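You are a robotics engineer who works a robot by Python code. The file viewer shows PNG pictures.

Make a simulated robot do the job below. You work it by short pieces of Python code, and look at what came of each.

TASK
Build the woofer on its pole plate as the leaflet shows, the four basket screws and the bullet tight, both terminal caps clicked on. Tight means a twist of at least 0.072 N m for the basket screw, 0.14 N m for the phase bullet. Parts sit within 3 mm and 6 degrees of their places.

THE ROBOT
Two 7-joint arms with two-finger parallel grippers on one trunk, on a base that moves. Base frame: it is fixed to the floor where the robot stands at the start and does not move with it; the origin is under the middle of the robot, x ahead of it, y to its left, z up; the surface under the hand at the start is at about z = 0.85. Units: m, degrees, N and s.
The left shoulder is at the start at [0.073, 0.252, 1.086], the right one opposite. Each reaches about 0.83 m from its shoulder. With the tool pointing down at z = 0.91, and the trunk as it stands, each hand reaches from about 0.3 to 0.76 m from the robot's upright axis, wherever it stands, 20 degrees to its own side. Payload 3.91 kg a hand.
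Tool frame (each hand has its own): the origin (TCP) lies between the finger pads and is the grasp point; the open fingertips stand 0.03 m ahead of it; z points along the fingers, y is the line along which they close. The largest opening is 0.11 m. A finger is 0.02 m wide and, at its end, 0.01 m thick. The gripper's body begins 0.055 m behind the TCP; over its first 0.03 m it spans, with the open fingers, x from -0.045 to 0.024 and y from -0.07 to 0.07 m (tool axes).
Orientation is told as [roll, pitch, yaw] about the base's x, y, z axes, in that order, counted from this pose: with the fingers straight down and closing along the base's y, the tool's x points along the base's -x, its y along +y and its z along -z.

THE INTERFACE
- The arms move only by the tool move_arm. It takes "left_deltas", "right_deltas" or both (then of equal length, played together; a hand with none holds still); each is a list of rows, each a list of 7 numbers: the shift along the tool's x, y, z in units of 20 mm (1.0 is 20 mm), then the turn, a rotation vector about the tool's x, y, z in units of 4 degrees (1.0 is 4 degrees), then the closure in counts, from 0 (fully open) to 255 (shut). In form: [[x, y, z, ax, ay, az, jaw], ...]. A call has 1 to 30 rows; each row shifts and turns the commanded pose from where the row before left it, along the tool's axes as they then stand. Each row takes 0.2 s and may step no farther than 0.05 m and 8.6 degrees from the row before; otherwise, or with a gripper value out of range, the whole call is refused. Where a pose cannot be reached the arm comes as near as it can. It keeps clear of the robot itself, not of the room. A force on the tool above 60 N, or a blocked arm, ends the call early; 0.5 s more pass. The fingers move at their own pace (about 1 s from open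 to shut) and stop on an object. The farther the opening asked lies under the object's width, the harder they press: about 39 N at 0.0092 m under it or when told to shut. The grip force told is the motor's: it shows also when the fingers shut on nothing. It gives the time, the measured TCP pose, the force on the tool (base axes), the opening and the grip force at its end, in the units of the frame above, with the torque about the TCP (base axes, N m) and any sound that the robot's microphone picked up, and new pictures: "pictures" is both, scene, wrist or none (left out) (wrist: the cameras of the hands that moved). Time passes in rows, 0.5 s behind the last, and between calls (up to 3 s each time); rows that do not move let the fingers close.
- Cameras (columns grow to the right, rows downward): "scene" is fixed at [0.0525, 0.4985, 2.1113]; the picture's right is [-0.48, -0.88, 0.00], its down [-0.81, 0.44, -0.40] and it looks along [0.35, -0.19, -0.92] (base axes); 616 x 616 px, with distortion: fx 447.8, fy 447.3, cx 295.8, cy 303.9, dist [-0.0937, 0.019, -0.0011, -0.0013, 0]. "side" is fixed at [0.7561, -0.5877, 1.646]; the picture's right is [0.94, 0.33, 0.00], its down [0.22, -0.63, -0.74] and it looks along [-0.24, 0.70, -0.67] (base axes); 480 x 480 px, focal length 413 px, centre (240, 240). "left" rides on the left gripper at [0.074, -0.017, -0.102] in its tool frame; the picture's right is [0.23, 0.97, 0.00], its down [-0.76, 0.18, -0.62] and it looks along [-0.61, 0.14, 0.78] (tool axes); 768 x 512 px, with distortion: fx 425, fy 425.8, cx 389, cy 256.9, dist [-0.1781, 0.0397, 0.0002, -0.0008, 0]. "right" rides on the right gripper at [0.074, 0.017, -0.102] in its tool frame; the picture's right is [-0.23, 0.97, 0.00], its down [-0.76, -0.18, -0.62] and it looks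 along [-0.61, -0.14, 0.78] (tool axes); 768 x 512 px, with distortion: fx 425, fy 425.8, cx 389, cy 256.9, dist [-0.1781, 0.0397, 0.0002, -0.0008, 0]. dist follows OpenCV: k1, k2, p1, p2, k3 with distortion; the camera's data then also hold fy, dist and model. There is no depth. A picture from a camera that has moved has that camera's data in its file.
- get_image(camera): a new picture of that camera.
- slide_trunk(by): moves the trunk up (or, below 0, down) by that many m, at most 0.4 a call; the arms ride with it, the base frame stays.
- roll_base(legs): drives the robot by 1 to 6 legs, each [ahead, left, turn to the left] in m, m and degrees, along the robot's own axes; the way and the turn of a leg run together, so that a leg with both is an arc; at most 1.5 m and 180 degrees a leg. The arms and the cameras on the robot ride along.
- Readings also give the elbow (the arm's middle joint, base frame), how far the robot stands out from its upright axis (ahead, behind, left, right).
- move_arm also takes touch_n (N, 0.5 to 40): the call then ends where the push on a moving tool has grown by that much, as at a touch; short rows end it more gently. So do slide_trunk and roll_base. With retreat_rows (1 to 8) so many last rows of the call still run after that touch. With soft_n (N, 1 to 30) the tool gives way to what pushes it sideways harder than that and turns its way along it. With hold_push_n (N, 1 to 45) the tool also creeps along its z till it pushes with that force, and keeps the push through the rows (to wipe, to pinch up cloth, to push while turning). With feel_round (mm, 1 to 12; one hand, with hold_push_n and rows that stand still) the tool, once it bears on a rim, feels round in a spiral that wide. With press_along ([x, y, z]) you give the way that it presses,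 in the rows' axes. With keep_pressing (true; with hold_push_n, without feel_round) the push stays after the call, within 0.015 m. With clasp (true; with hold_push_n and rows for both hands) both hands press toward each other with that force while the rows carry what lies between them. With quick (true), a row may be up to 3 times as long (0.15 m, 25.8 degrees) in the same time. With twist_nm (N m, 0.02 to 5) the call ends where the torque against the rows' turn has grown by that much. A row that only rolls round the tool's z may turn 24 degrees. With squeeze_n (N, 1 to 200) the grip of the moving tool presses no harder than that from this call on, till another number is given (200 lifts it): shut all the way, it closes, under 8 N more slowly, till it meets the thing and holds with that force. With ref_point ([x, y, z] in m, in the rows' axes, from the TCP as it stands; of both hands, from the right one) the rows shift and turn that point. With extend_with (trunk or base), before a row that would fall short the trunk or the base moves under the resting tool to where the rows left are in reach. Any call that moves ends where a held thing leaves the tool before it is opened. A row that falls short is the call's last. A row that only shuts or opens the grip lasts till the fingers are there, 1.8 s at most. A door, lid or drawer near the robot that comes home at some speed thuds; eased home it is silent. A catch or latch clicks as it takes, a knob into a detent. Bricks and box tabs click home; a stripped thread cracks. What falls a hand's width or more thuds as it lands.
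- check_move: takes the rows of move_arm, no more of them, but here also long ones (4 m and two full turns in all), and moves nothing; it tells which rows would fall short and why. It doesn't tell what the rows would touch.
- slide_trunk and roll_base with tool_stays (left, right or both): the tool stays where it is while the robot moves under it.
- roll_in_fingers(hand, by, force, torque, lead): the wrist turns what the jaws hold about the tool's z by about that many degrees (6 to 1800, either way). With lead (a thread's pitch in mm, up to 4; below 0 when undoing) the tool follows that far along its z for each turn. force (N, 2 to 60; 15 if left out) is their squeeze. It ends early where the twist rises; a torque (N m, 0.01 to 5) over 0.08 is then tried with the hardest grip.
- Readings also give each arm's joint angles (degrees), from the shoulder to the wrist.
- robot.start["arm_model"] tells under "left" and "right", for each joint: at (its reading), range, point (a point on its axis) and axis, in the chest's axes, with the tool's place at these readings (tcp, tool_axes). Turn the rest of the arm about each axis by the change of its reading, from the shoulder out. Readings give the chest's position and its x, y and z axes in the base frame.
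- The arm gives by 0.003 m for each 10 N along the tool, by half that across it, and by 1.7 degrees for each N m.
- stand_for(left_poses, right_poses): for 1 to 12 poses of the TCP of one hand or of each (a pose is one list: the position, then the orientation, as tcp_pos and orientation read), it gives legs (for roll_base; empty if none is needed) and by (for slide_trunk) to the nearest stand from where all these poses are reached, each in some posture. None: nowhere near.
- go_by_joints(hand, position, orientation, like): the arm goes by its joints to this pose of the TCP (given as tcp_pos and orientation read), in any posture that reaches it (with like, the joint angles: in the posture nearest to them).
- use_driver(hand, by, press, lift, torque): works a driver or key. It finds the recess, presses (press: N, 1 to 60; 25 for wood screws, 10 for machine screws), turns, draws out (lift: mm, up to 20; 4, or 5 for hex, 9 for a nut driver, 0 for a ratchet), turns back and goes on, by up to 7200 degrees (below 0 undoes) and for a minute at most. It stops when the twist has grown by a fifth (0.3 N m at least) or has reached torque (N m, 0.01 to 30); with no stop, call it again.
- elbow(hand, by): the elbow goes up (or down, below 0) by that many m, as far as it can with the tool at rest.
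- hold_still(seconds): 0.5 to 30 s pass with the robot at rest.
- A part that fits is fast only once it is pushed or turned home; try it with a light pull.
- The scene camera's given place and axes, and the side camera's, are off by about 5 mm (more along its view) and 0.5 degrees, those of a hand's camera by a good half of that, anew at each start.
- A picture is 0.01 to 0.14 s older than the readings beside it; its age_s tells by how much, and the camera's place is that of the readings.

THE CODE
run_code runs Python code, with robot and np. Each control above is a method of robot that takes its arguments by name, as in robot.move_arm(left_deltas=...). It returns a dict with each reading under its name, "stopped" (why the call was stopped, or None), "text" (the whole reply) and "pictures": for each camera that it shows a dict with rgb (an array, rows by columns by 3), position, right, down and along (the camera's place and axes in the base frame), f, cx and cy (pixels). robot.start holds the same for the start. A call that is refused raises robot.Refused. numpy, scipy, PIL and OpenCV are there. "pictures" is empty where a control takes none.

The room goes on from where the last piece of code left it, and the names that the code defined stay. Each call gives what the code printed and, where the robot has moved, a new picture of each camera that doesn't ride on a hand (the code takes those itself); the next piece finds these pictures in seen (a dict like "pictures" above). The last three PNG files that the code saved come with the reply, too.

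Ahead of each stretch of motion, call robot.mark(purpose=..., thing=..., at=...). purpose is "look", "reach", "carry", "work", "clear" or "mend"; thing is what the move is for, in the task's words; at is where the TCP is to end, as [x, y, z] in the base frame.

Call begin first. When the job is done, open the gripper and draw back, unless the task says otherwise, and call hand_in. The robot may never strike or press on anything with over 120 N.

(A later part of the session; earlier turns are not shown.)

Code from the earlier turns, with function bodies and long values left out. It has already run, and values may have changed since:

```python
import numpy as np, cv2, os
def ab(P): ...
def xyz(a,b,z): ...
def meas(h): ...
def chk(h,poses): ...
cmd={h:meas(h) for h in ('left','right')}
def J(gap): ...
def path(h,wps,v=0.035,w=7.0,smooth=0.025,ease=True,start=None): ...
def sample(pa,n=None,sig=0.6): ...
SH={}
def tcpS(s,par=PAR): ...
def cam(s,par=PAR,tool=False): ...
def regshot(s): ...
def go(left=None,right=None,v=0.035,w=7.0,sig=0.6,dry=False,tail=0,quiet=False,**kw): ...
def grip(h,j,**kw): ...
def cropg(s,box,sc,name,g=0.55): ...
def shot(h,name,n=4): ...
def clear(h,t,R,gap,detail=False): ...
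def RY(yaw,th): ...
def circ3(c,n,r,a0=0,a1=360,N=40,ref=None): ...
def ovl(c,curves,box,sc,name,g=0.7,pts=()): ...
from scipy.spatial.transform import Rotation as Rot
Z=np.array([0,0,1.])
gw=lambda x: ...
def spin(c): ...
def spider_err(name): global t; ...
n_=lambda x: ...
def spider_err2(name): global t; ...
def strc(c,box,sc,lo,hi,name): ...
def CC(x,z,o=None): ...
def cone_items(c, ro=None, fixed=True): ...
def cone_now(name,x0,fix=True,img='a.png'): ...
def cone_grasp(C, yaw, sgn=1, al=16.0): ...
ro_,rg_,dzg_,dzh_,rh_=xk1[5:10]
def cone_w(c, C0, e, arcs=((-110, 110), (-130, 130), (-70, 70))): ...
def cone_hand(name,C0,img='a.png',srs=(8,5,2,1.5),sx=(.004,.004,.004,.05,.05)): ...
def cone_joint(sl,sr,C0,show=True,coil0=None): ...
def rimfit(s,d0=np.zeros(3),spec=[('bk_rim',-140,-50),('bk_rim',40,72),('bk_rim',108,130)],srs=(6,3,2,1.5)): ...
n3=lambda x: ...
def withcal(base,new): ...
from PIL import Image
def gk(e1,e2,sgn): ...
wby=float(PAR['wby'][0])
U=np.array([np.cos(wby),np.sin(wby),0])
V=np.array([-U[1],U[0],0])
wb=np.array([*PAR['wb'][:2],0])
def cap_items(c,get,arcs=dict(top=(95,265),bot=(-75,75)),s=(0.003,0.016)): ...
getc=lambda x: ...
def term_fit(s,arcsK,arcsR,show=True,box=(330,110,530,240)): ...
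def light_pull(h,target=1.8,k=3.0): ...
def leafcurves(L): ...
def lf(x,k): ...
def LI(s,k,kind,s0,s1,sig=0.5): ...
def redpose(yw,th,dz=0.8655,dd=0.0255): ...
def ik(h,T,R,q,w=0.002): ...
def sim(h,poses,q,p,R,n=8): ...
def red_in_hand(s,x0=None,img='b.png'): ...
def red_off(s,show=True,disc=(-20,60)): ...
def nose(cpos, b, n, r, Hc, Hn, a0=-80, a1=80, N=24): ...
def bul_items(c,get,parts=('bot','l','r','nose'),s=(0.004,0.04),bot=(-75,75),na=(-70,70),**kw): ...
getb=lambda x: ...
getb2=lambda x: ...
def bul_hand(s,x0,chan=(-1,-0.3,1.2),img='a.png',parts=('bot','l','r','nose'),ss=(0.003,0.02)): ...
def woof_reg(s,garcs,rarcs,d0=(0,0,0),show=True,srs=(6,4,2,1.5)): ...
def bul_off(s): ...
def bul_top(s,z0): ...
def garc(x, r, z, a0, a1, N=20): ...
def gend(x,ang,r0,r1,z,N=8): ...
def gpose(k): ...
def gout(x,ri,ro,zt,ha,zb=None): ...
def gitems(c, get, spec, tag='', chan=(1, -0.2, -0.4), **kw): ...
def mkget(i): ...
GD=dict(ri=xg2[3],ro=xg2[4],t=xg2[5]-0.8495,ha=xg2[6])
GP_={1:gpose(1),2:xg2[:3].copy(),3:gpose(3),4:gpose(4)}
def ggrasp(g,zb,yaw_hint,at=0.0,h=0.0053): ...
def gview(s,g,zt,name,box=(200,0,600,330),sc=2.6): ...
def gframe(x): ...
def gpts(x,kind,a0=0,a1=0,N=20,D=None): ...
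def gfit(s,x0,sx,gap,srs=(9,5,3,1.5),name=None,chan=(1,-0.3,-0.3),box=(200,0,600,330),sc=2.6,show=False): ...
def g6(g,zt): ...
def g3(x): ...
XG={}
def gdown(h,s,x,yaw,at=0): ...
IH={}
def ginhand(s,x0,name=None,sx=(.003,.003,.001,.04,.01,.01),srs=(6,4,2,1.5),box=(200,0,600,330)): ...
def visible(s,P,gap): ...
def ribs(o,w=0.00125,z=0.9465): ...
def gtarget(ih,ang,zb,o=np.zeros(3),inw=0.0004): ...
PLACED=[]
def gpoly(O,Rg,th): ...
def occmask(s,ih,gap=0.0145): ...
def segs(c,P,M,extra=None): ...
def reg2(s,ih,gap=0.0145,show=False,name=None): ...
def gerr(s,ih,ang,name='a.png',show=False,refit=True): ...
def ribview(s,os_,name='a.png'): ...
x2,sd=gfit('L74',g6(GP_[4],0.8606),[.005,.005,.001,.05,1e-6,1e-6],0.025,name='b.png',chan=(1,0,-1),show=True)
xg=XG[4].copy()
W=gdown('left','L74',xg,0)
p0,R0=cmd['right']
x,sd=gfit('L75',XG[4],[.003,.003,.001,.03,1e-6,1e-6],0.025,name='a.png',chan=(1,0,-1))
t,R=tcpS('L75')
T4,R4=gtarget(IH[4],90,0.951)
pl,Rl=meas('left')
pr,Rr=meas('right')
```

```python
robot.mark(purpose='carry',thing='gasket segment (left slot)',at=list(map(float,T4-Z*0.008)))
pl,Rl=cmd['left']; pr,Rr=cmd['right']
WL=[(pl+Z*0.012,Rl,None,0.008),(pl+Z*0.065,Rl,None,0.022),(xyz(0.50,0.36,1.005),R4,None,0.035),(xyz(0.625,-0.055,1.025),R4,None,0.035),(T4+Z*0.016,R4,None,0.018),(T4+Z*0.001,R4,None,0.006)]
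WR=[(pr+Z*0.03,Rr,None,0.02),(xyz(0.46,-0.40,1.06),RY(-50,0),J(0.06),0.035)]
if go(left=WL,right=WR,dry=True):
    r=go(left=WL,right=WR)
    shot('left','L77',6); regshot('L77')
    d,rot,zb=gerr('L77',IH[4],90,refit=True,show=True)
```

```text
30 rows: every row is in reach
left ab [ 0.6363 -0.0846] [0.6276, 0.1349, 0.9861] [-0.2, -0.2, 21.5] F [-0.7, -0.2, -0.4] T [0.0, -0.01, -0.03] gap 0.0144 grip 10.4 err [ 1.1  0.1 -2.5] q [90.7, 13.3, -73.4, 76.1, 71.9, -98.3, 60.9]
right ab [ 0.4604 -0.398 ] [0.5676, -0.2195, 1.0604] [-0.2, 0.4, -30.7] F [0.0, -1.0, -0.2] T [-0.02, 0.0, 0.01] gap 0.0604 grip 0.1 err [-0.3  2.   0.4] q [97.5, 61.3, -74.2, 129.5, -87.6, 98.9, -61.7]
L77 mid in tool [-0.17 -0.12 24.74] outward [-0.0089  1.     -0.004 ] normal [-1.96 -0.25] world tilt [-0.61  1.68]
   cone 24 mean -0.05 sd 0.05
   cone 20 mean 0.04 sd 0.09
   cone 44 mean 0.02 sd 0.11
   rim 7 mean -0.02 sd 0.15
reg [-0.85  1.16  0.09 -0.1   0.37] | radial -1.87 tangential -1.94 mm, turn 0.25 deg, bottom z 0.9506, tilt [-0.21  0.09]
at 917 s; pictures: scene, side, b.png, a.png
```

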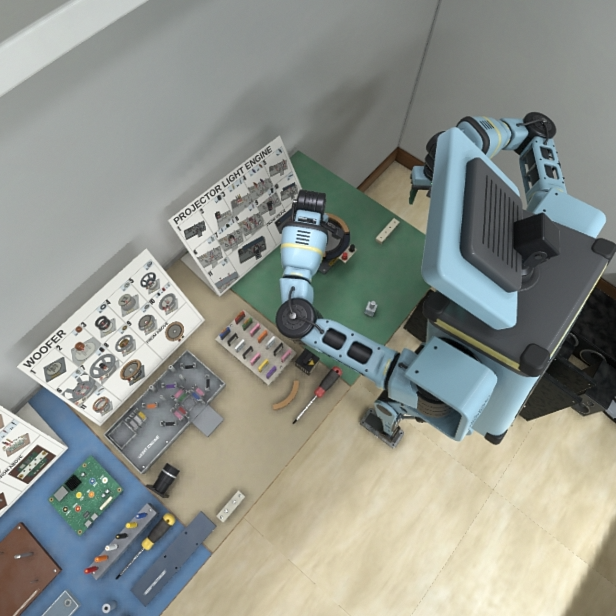

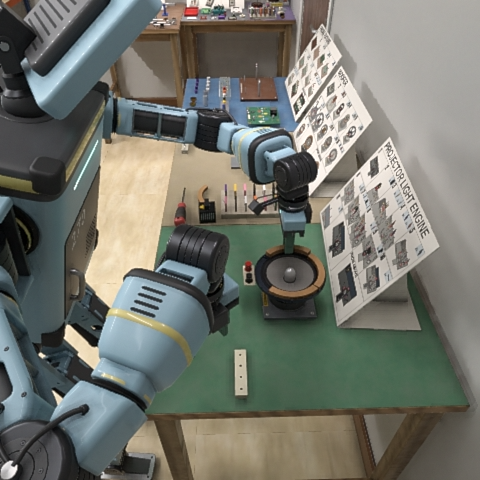

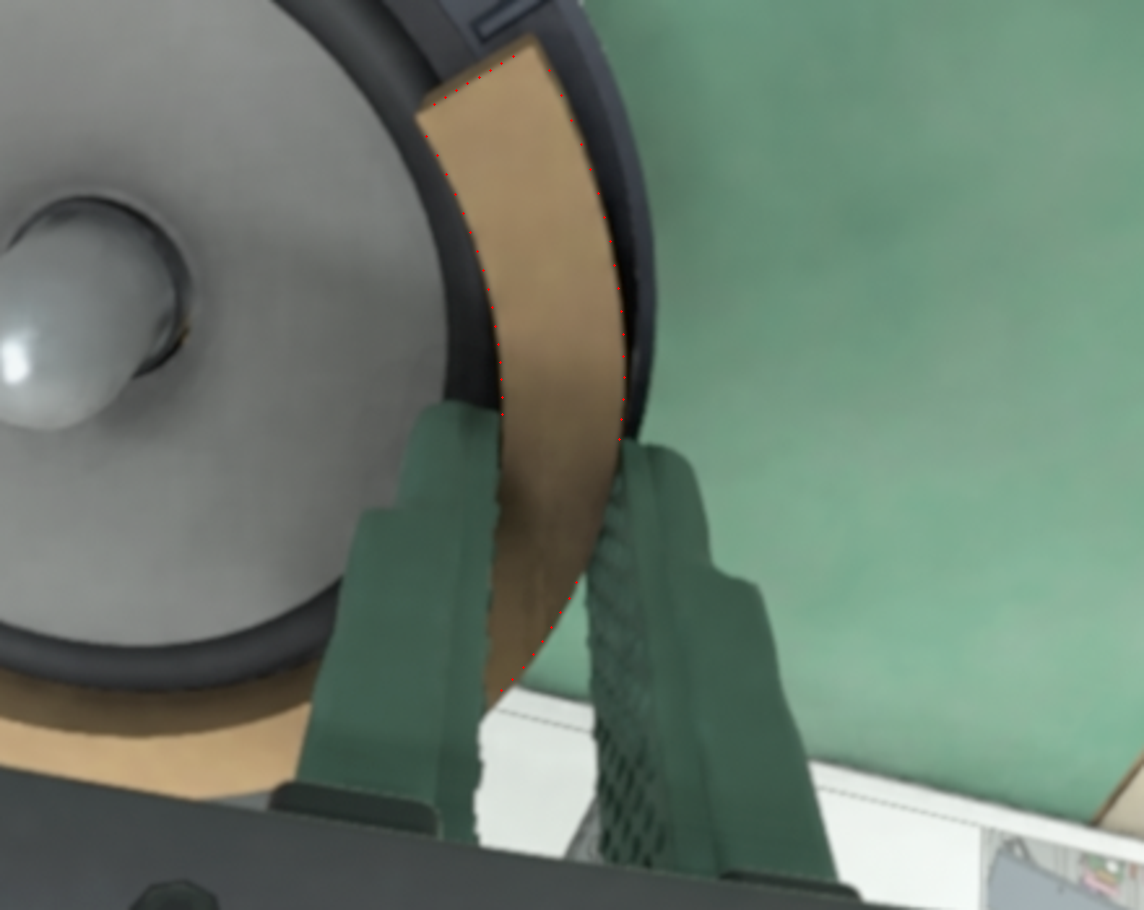

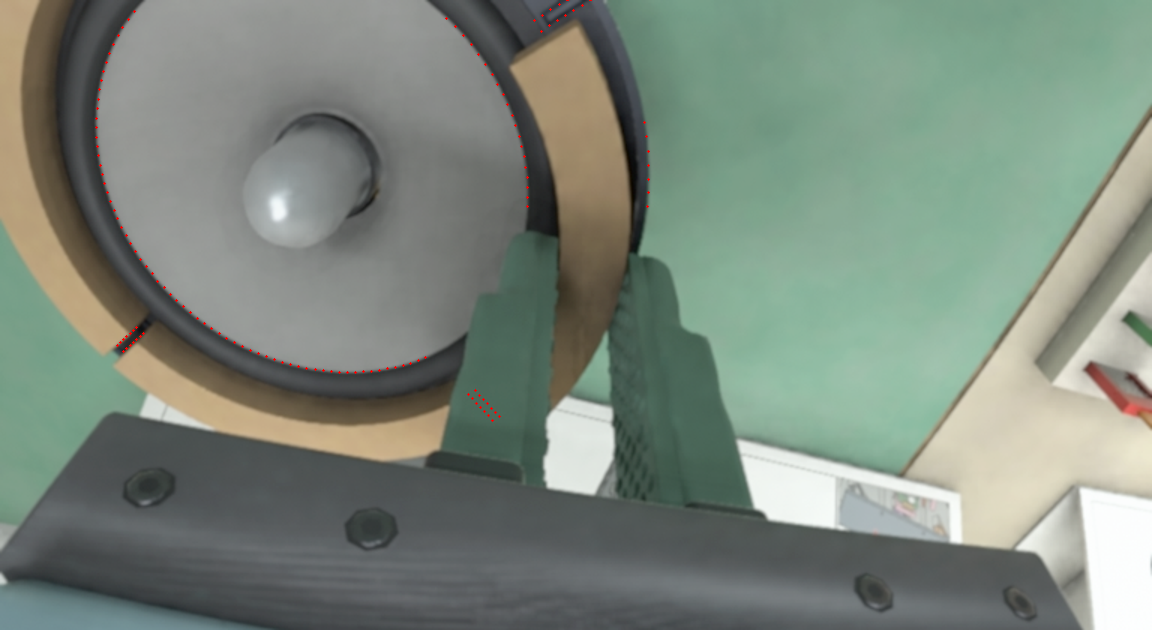

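```python
t,R=tcpS('L77'); m,Rt=IH[4]; Rg=R@Rt; rv_=Rot.from_matrix(Rg@Rot.from_rotvec([0,0,-np.arctan2(Rg[1,0],Rg[0,0])]).as_matrix()).as_rotvec()
x0=np.r_[t+R@m,np.arctan2(Rg[1,0],Rg[0,0]),rv_[:2]]
ih=ginhand('L77',x0,'b.png',sx=(.001,.001,.0002,.01,.001,.001),srs=(3,2,1.5),box=(180,0,620,350))
d,rot,zb=gerr('L77',ih,90,refit=False)
IH[4]=ih
p0,R0=cmd['left']
r=go(left=[(p0+d*0.75-Z*0.0005,R0,None,0.002),(p0+d*0.8-Z*(zb-0.9482),R0,None,0.002)],touch_n=2.5)
shot('left','L78',6); regshot('L78')
d,rot,zb=gerr('L78',IH[4],90,refit=False)
cropg('L78',(320,0,460,140),7,'b.png',0.6)
```

```text
L77 mid in tool [-3.100e-01  1.000e-02  2.411e+01] outward [-6.e-03  1.e+00 -6.e-04] normal [-0.01 -0.03] world tilt [-0.1 -0.2]
reg [-0.85  1.16  0.09 -0.1   0.37] | radial -2.06 tangential -1.87 mm, turn 0.02 deg, bottom z 0.9520, tilt [-0.2  0.1]
left ab [ 0.6359 -0.0829] [0.6266, 0.1363, 0.9829] [-0.2, -0.2, 21.5] F [0.7, -0.9, 0.2] T [0.0, 0.03, -0.03] gap 0.0144 grip 11.2 err [ 2.   0.8 -1.9] q [90.3, 13.6, -73.5, 76.5, 71.6, -98.1, 61.0]
reg [-0.8   1.38 -0.95  0.   -0.  ] | radial -1.30 tangential -0.59 mm, turn 0.07 deg, bottom z 0.9484, tilt [-0.17  0.06]
at 918 s; pictures: scene, side, a.png, b.png
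```

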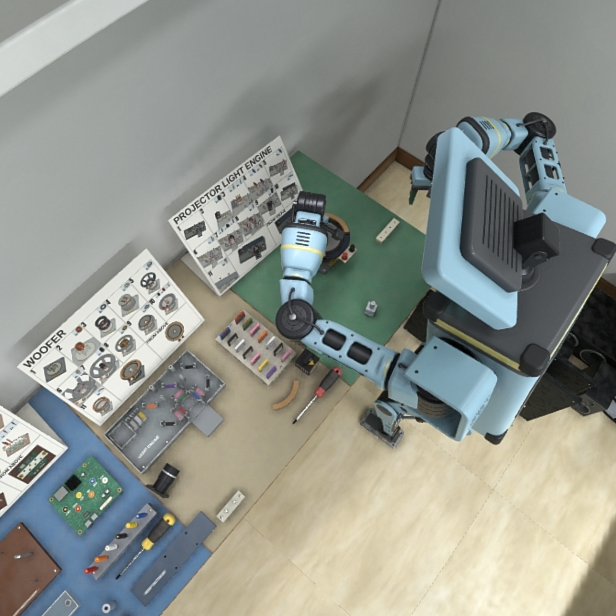

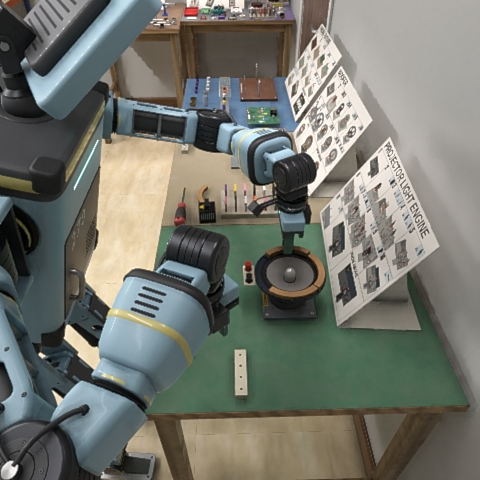

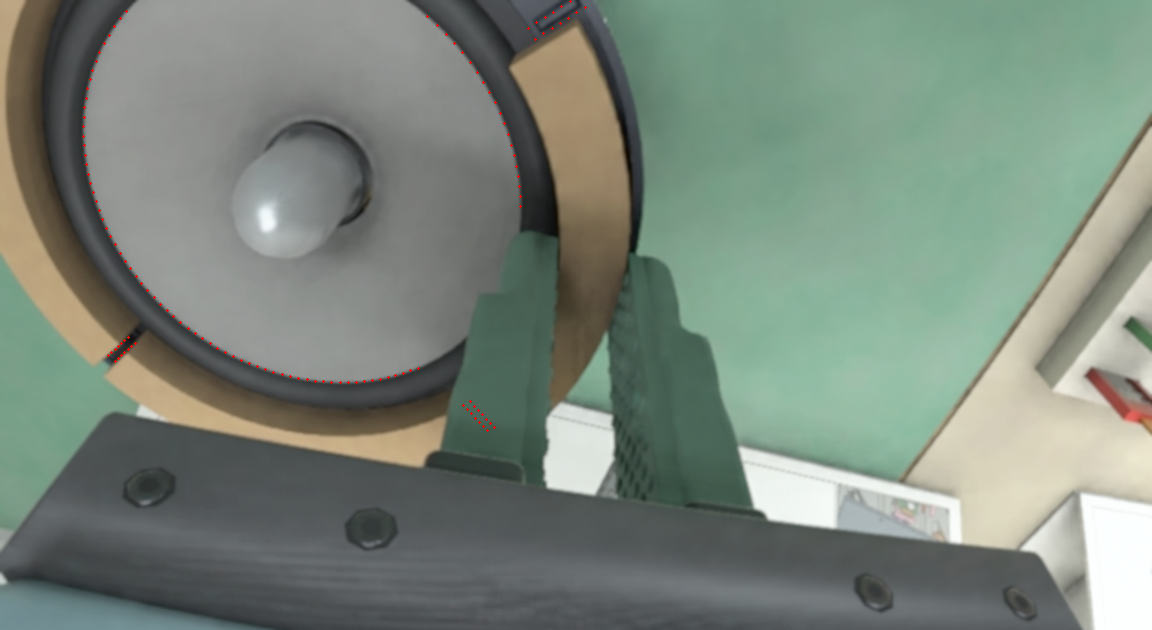

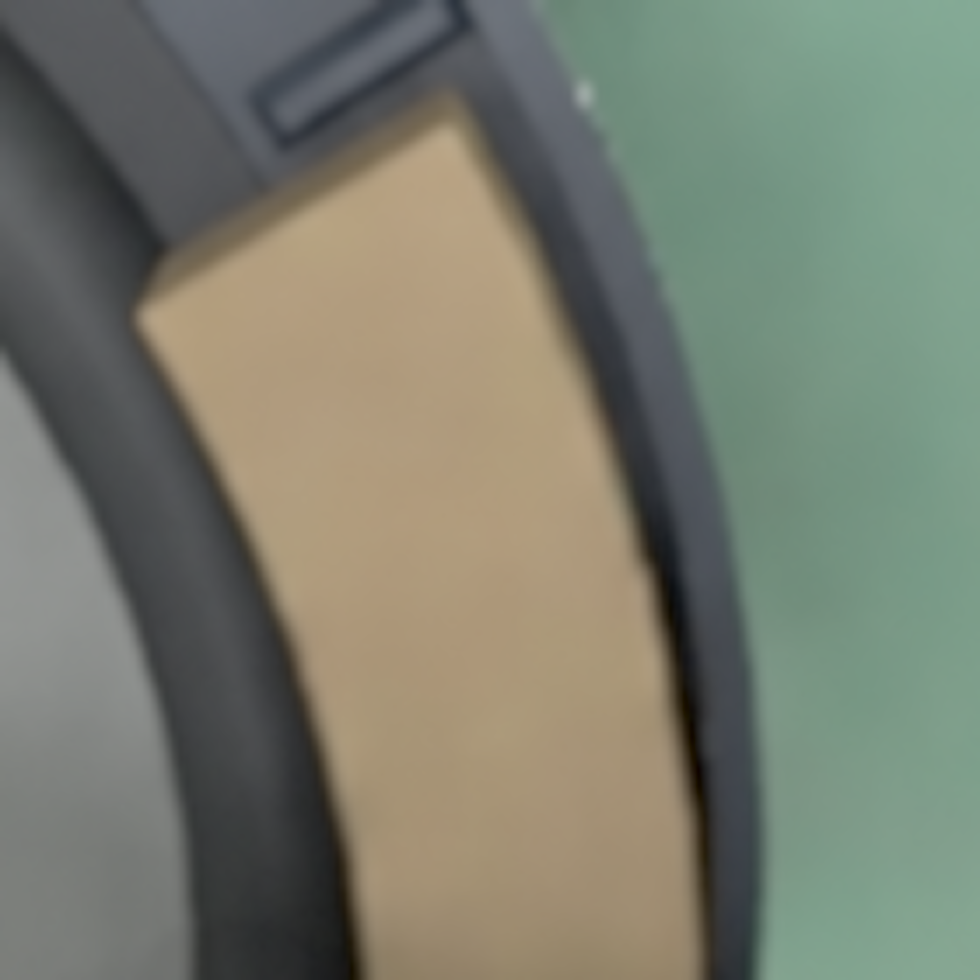

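```python
p0,R0=cmd['left']
print(d)
r=go(left=[(p0+d*0.9-Z*0.0003,R0,None,0.001),(p0+d*0.9-Z*(zb-0.9427+0.0008),R0,None,0.0015)],touch_n=2.5)
shot('left','L79',6); regshot('L79')
d,rot,zb=gerr('L79',IH[4],90,refit=True)
cropg('L79',(320,0,460,140),7,'c.png',0.6)
```

```text
[-0.0009142   0.00072017  0.        ]
STOPPED: stopped in row 8 (left hand): the force on the tool changed by as much as was asked; the commanded pose now lies on the row's line, as far along as the tool got 
TEXT: ["stopped in row 8 (left hand): the force on the tool changed by as much as was asked; the commanded pose now lies on the row's line, as far along as the tool got"]
left ab [ 0.6351 -0.0839] [0.6262, 0.1351, 0.9784] [-0.2, -0.2, 21.5] F [-0.1, -0.9, -0.3] T [-0.01, 0.01, 0.0] gap 0.0144 grip 10.5 err [0. 0. 0.] q [89.8, 13.7, -73.6, 76.5, 71.3, -97.7, 60.8]
L79 mid in tool [-0.08 -0.11 24.59] outward [-0.0066  0.9999 -0.0128] normal [-2.49 -0.75] world tilt [-0.3   2.37]
reg [-1.12  0.06 -0.18  0.    0.  ] | radial -0.45 tangential -0.40 mm, turn 0.06 deg, bottom z 0.9434, tilt [-0.2   0.06]
at 920 s; pictures: scene, side, b.png, a.png, c.png
```

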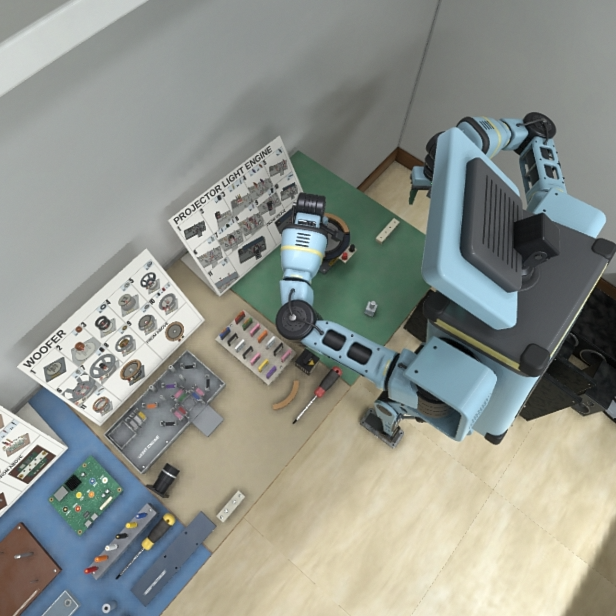

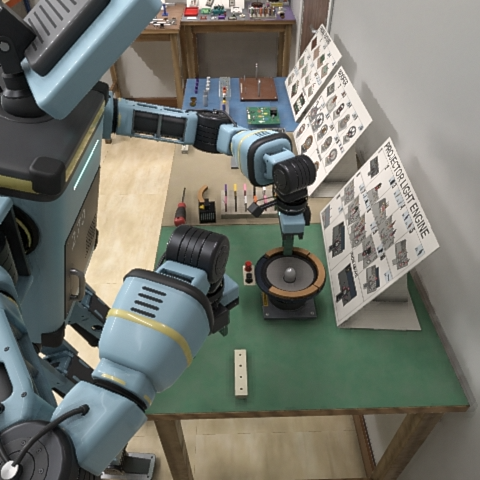

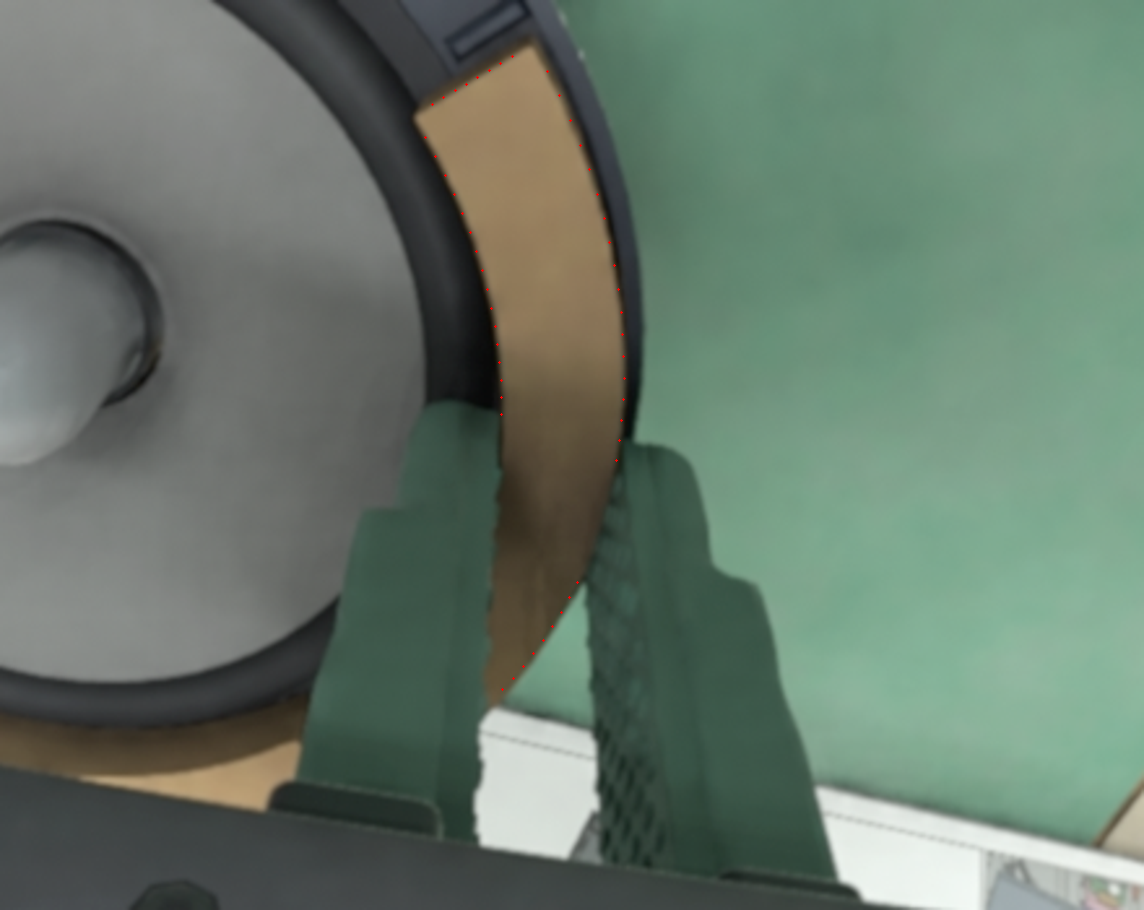

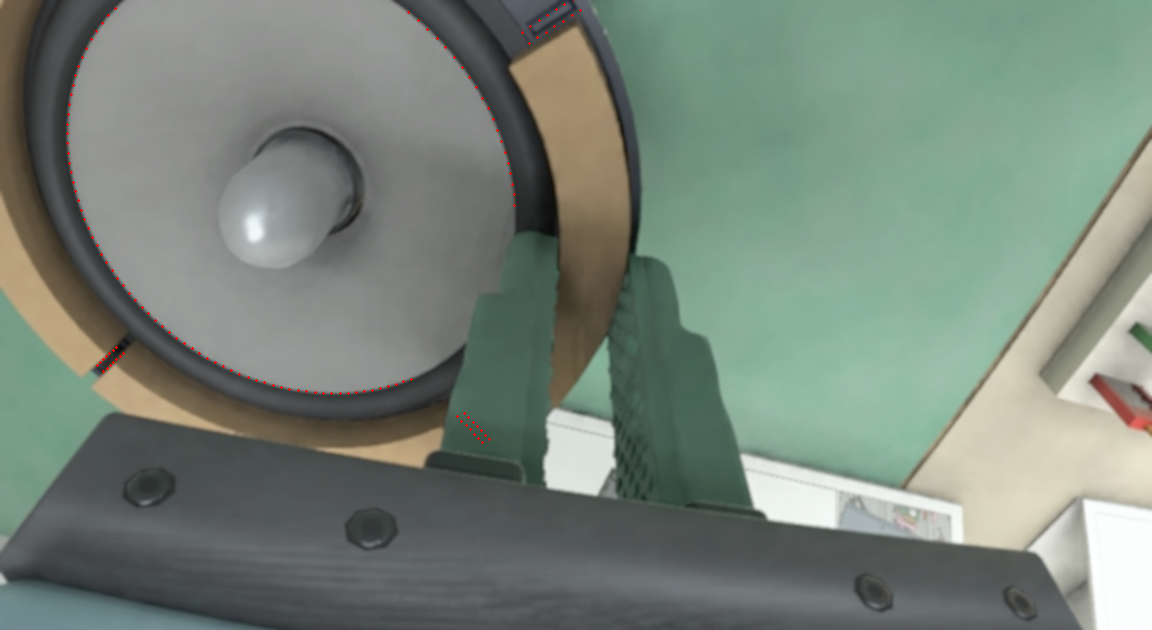

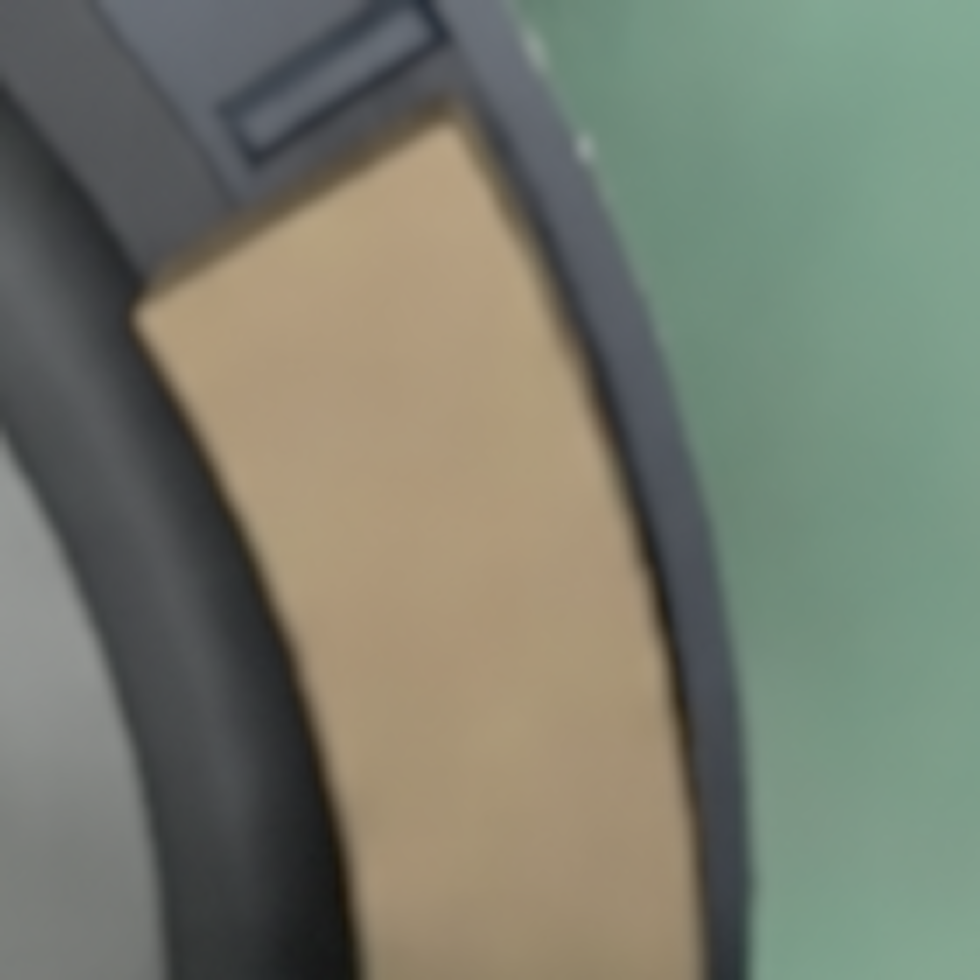

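```python
p0,R0=cmd['left']
robot.mark(purpose='clear',thing='gasket segment (left slot)',at=list(map(float,p0)))
grip('left',J(0.021))
shot('left','L80',6); regshot('L80')
s='L80'; o=reg2(s,IH[4],gap=0.021)
t,R=tcpS(s); m,Rt=IH[4]; Rg=R@Rt
x0=np.r_[t+R@m-Z*0.0005,np.arctan2(Rg[1,0],Rg[0,0]),0,0]
x,sd=gfit(s,x0,(.002,.002,.002,.02,.02,.02),0.021,name='a.png',srs=(6,4,2,1.5),box=(180,0,620,350))
a=wby+np.pi/2; e=np.array([np.cos(a),np.sin(a),0]); n=np.cross(Z,e); P=x[:3]-o[:3]-wb
print(o*1000,'radial',(P@e-0.0723)*1000,'tan',P@n*1000,'bottom',P[2]-GD['t'],'turn',np.degrees(x[3]-a),'tilt',np.degrees(x[4:]),sd)
print(GP_[3], ab(np.r_[GP_[3][:2],0.85]), np.degrees(GP_[3][2])-19.7)
for at in (0,27,-27):
    T,Rg,psi=ggrasp(GP_[3],0.8495,-90,at=at)
    print(at,ab(T),psi,clear('left',T,Rg,0.025,True))
```

```text
left ab [ 0.6351 -0.0839] [0.6262, 0.1351, 0.9784] [-0.2, -0.2, 21.5] F [-0.7, -0.5, 1.1] T [-0.01, 0.0, 0.02] gap 0.0214 grip 0.0 err [0. 0. 0.] q [89.8, 13.7, -73.6, 76.5, 71.3, -97.7, 60.9]
[-6.69198224e-01 -8.66718155e-01 -1.49858245e-01  6.75293072e-06
 -4.85761416e-06] radial -0.820634340630455 tan -0.012668553985461408 bottom 0.943266937968626 turn 0.7063655612857512 tilt [-0.37346793  0.29821829] [5.12413895e-05 5.35367235e-05 2.45952909e-04 1.50520644e-03
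 1.12617271e-02 8.47559516e-03]
[ 0.34971072  0.41150931 -2.7851557 ] [0.468  0.2695] -179.27766697527656
0 [0.3957 0.2686] -89.27766697527659 {'fing': 25, 'rail': 28, 'box': 50, 'flange': 75, 'motor': 111, 'cam': 110}
27 [0.404  0.2359] -62.27766697527656 {'fing': 19, 'rail': 28, 'box': 32, 'flange': 73, 'motor': 109, 'cam': 113}
-27 [0.4031 0.3015] -116.27766697527659 {'fing': 23, 'rail': 28, 'box': 54, 'flange': 74, 'motor': 110, 'cam': 110}
at 921 s; pictures: scene, side, a.png
```

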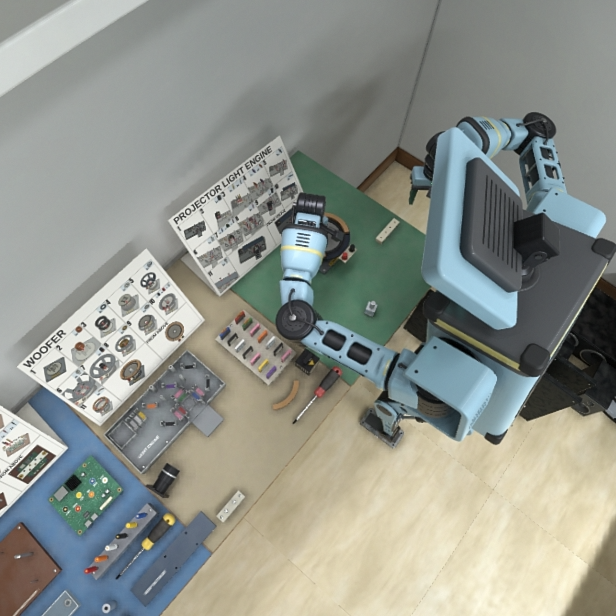

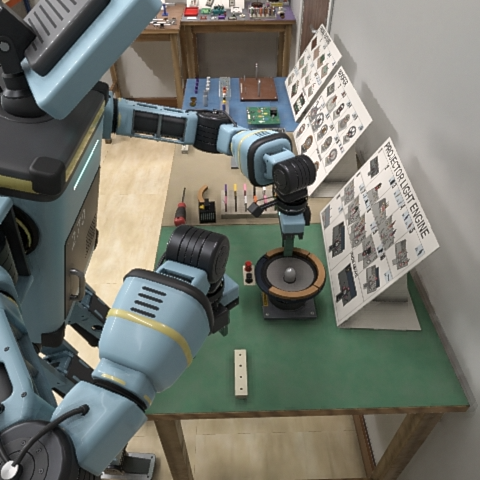

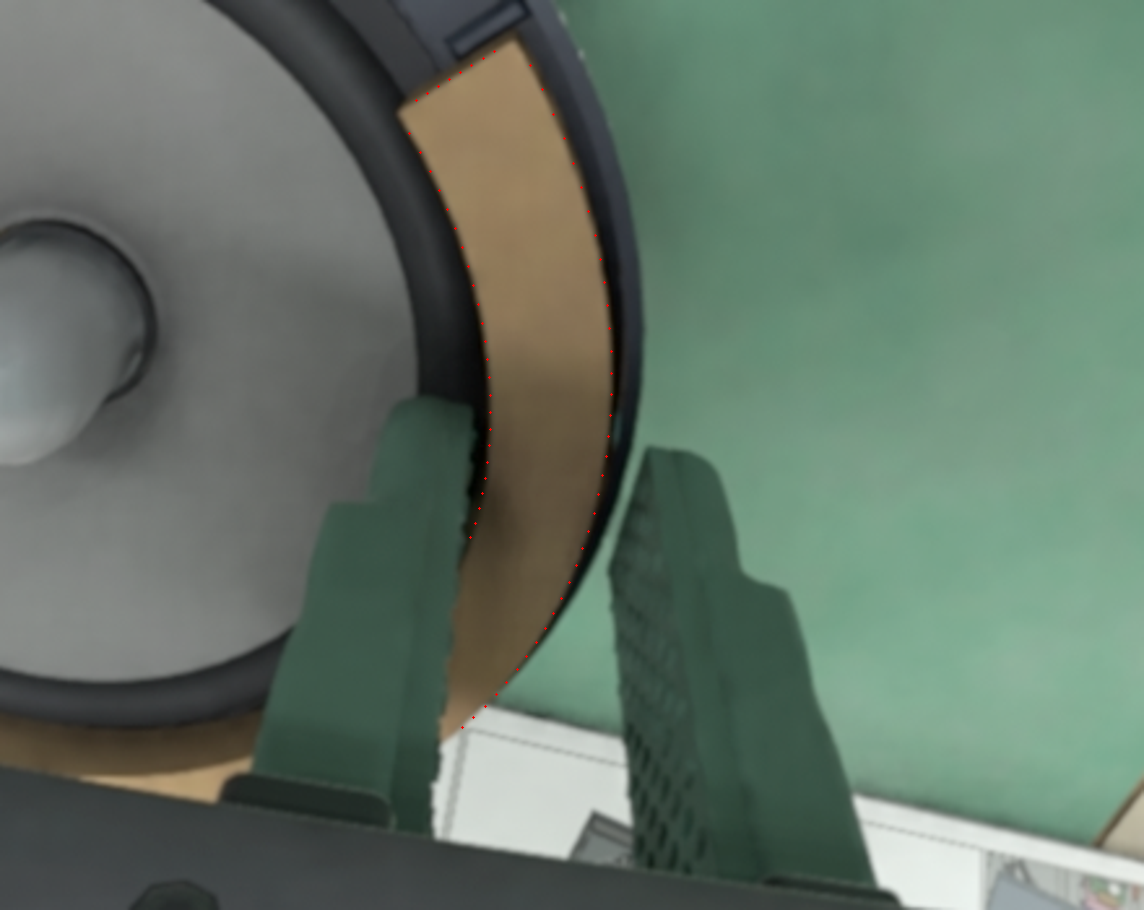

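```python
PLACED.append(90)
pl,Rl=meas('left')
for at,yh in ((-25,-90),(25,-90),(-25,90),(25,90)):
    T,Rg,psi=ggrasp(GP_[3],0.8495,yh,at=at,h=0.0068)
    a=wby+np.radians(180+at); e=np.array([np.cos(a),np.sin(a),0]); Tp=wb+e*0.0723+Z*0.9795
    psi2=np.degrees(a)-19.7-90; psi2=psi+((psi2-psi+90)%180-90)
    print(at,round(psi,1),round(psi2,1),ab(T),ab(Tp),clear('left',T,Rg,0.025,True))
    print('   ',chk('left',[(pl+Z*0.04,Rl),(xyz(0.5,0.12,1.01),RY(psi/2,0)),(T+Z*0.06,Rg),(T,Rg),(T+Z*0.1,Rg),(Tp+Z*0.04,RY(psi2,0)),(Tp,RY(psi2,0))]))
print(robot.start['arm_model']['left'].keys() if isinstance(robot.start['arm_model']['left'],dict) else type(robot.start['arm_model']['left']))
am=robot.start['arm_model']['left']
print([j['range'] for j in am['joints']] if 'joints' in am else am)
```

```text
-25 -114.3 -113.6 [0.4021 0.2993] [ 0.5711 -0.127 ] {'fing': 24, 'rail': 29, 'box': 55, 'flange': 76, 'motor': 112, 'cam': 111}
    every row is in reach
25 -64.3 -63.6 [0.4028 0.2382] [ 0.5725 -0.1881] {'fing': 20, 'rail': 29, 'box': 34, 'flange': 75, 'motor': 111, 'cam': 113}
    every row is in reach
-25 65.7 66.4 [0.4021 0.2993] [ 0.5711 -0.127 ] {'fing': 24, 'rail': 29, 'box': 49, 'flange': 75, 'motor': 112, 'cam': 87}
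    every row is in reach
25 115.7 116.4 [0.4028 0.2382] [ 0.5725 -0.1881] {'fing': 20, 'rail': 29, 'box': 55, 'flange': 75, 'motor': 112, 'cam': 62}
    left hand would fall short: row 6, 7 (row 6: joint 6, 7 at its end (1 is at the shoulder); short by 0.376 m and 1.0 degrees; another posture of the arm reaches the last pose; with extend_with the robot looks for a place from which the rows are in reach)
dict_keys(['at', 'range', 'point', 'axis', 'slides', 'tcp', 'tool_axes'])
{'at': [143.76, 37.39, -78.01, 111.64, 117.58, -106.17, 80.31], 'range': [[-66.0, 170.0], [-23.0, 147.0], [-147.0, 147.0], [2.0, 144.0], [-164.0, 164.0], [-115.0, 115.0], [-172.0, 172.0]], 'point': [[0.02, 0.182, 0.0], [0.02, 0.252, 0.0], [0.0669, 0.3126, 0.064], [0.1818, 0.4308, 0.2313], [0.1967, 0.3461, 0.2876], [0.1962, 0.1484, 0.3551], [0.2243, 0.1484, 0.3079]], 'axis': [[0.0, -1.0, 0.0], [-0.8065, 0.0, 0.5912], [-0.4697, -0.6072, -0.6408], [0.8635, -0.165, -0.4766], [0.0025, 0.9464, -0.3231], [-0.8468, -0.1698, -0.504], [-0.5115, 0.0005, 0.8593]], 'slides': [False, False, False, False, False, False, False], 'tcp': [0.2934, 0.1483, 0.1919], 'tool_axes': [[-0.8593, -0.0016, -0.5115], [-0.0011, 1.0, -0.0012], [0.5115, -0.0005, -0.8593]]}
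at 921 s; pictures: scene, side
```

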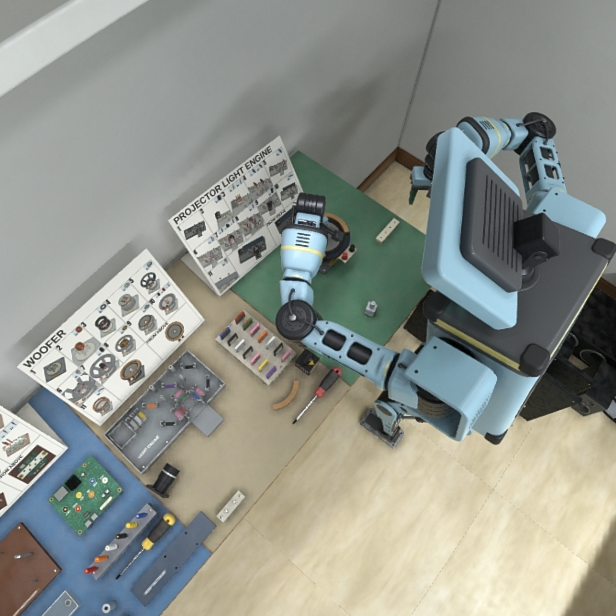

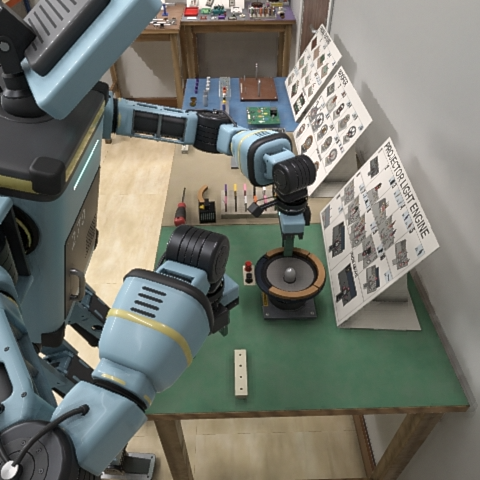

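```python
s='L79'; c=cam(s); t0,R0_=tcpS(s)
ims=[]
for at,yh in ((-25,-90),(25,-90),(-25,90)):
    a=wby+np.radians(180+at); e=np.array([np.cos(a),np.sin(a),0]); Tp=wb+e*0.0723+Z*0.985
    psi2=np.degrees(a)-19.7-90; psi2=yh+((psi2-yh+90)%180-90); Rp=RY(psi2,0)
    f=lambda P:((P-Tp)@Rp)@R0_.T+t0
    cur=[f(P) for P in gout(np.r_[wb[:2],wby+np.pi],GD['ri'],GD['ro'],0.9593,GD['ha'])]+[f(P) for P in ribs(np.zeros(3))]+[f(circ3(wb+Z*0.9431,Z,rg_,N=100)),f(circ3(wb+Z*0.9465,Z,0.083,N=100))]
    for v in (-0.018,0.018): cur.append(f(circ3(wb+U*-0.096+V*v+Z*0.962,Z,0.0065,N=20)))
    ims.append(ovl(c,cur,(0,0,768,400),1,None,g=1))
W_=Image.new('RGB',(768,1200))
for i,im in enumerate(ims): W_.paste(im,(0,400*i))
W_.save('a.png')
```

```text
at 921 s; pictures: a.png
```

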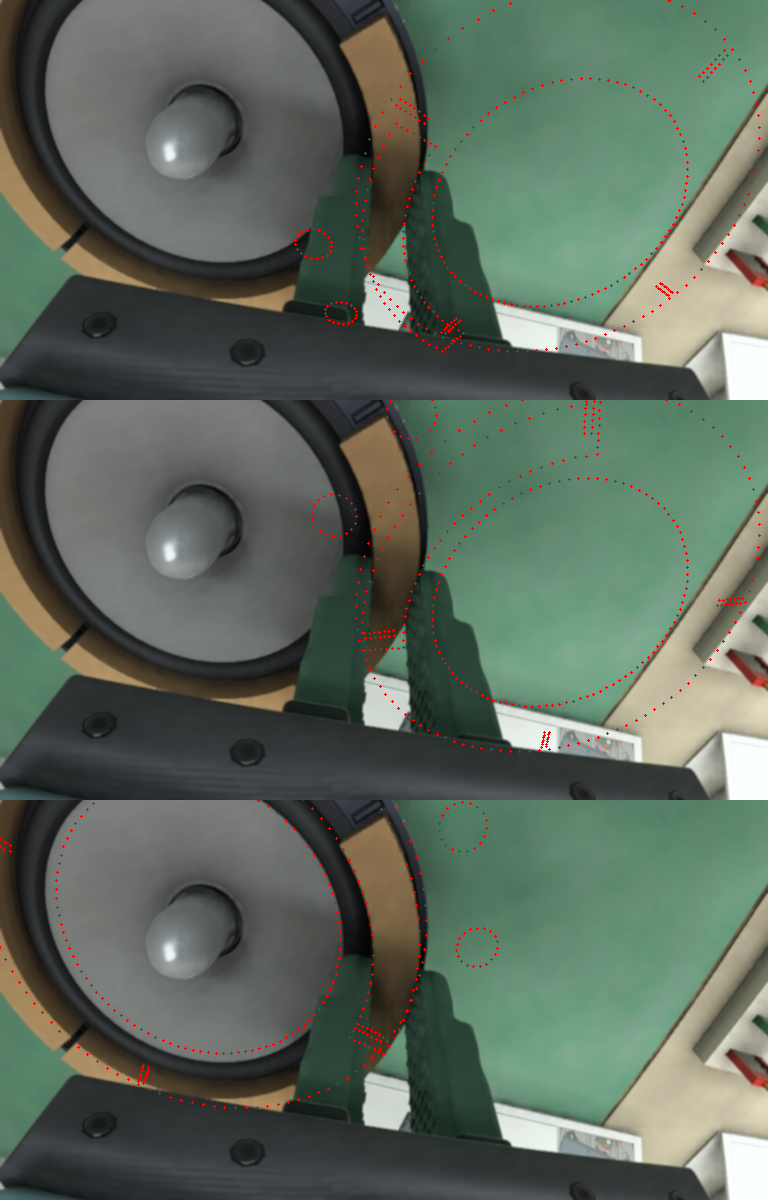

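```python
T,Rg,psi=ggrasp(GP_[3],0.8495,-90,at=25,h=0.0068)
pl,Rl=cmd['left']
WL=[(pl+Z*0.008,Rl,None,0.006),(pl+Z*0.04,Rl,None,0.02),(xyz(0.43,0.21,0.99),Rg,J(0.025),0.035),(T+Z*0.055,Rg,None,0.025),(T+Z*0.021,Rg,None,0.01)]
pa=path('left',WL,0.035,7.0); n=int(np.ceil(pa[3][-1]+4.4*0.6)); S=sample(pa,n,0.6)
print([round(clear('left',p,R,0.025)*1000) for p,R,_ in S])
if go(left=WL,dry=True):
    robot.mark(purpose='reach',thing='gasket segment (last)',at=list(map(float,T)))
    r=go(left=WL)
    shot('left','L81',6); regshot('L81')
    XG[3],sd=gfit('L81',g6(GP_[3],0.8606),[.005,.005,.001,.05,1e-6,1e-6],0.025,name='a.png',chan=(1,0,-1),show=True,box=(280,0,680,330))
    print(XG[3],sd,g6(GP_[3],0.8606))
```

```text
[119, 123, 134, 150, 156, 154, 151, 146, 120, 96, 74, 58, 53, 49, 40, 27, 24, 27, 22, 20, 20, 20]
22 rows: every row is in reach
left ab [0.4028 0.2393] [0.2986, 0.3611, 0.9085] [0.1, 0.1, -44.7] F [-0.4, 0.6, 0.5] T [-0.02, -0.02, 0.0] gap 0.0243 grip 0.1 err [-0.4  1.1  1.4] q [66.0, 84.1, -73.6, 131.0, 71.2, -75.2, -15.6]
   i-41 42 mean 0.12 sd 0.17
   o-41 33 mean -0.08 sd 0.35
   e1 8 mean -0.02 sd 0.07
   e-1 7 mean 0.02 sd 0.05
[ 2.82096970e-01  3.87808962e-01  8.60714991e-01 -2.78800154e+00
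 -3.26863214e-10  2.66419521e-10] [3.50060765e-05 3.26532094e-05 9.38639202e-05 6.48837575e-04
 1.00000007e-06 1.00000005e-06] [ 0.28195506  0.38628114  0.8606     -2.7851557   0.          0.        ]
at 926 s; pictures: scene, side, a.png
```

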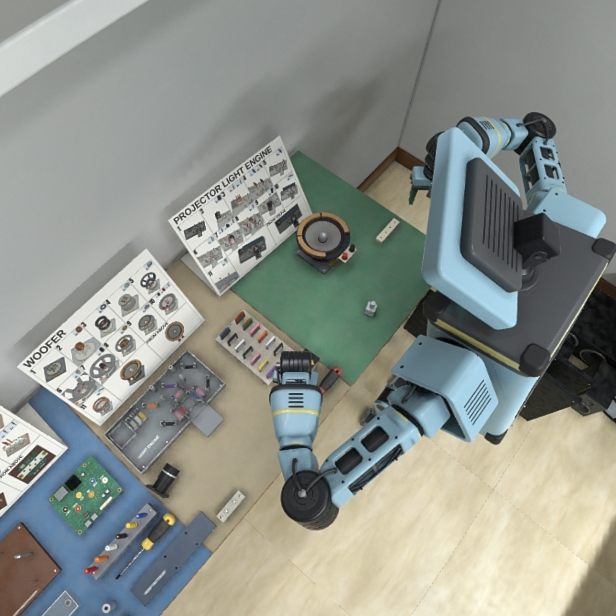

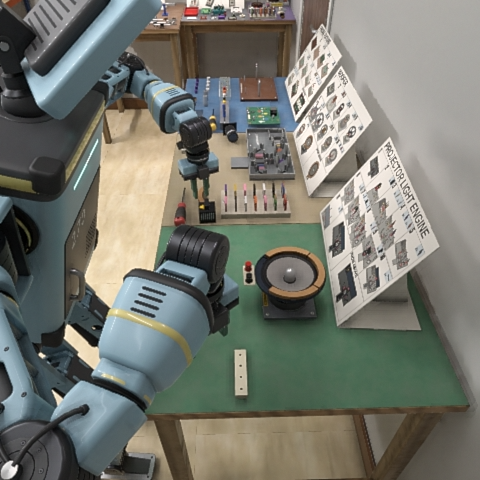

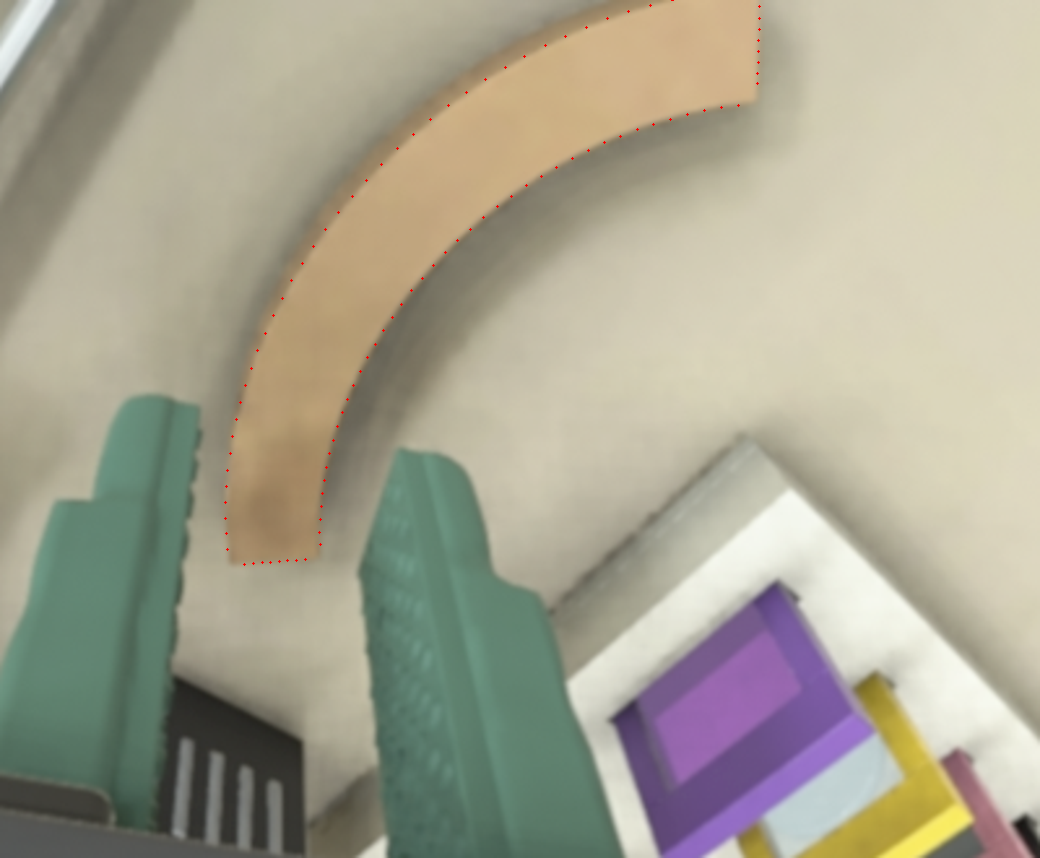

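```python
xg=XG[3].copy(); xg[2]=0.8605+0.0008
W=gdown('left','L81',xg,-90,at=25)
r=go(left=W,touch_n=4)
shot('left','L82',6); regshot('L82')
x,sd=gfit('L82',XG[3],[.003,.003,.001,.03,1e-6,1e-6],0.025,name='a.png',chan=(1,0,-1),box=(280,0,680,330))
t,R=tcpS('L82'); Tg,_,_=ggrasp(g3(x),x[2]-GD['t'],-90,at=25); print(R.T@(x[:3]-t)*1000, x, (Tg-t)*1000)
```

```text
left ab [0.4027 0.2392] [0.2985, 0.3609, 0.8848] [0.1, 0.1, -44.7] F [-0.2, -0.3, 0.2] T [-0.02, -0.02, 0.0] gap 0.0243 grip 0.0 err [-0.8  0.4  1.3] q [63.6, 82.5, -75.0, 129.0, 68.1, -72.6, -15.3]
[30.54098805  7.23753946 25.07669651] [ 2.82466478e-01  3.87323454e-01  8.60613466e-01 -2.78649082e+00
 -7.91734827e-10  7.32375585e-10] [ 0.29574878  0.35981426 -1.02105644]
at 927 s; pictures: scene, side, a.png
```

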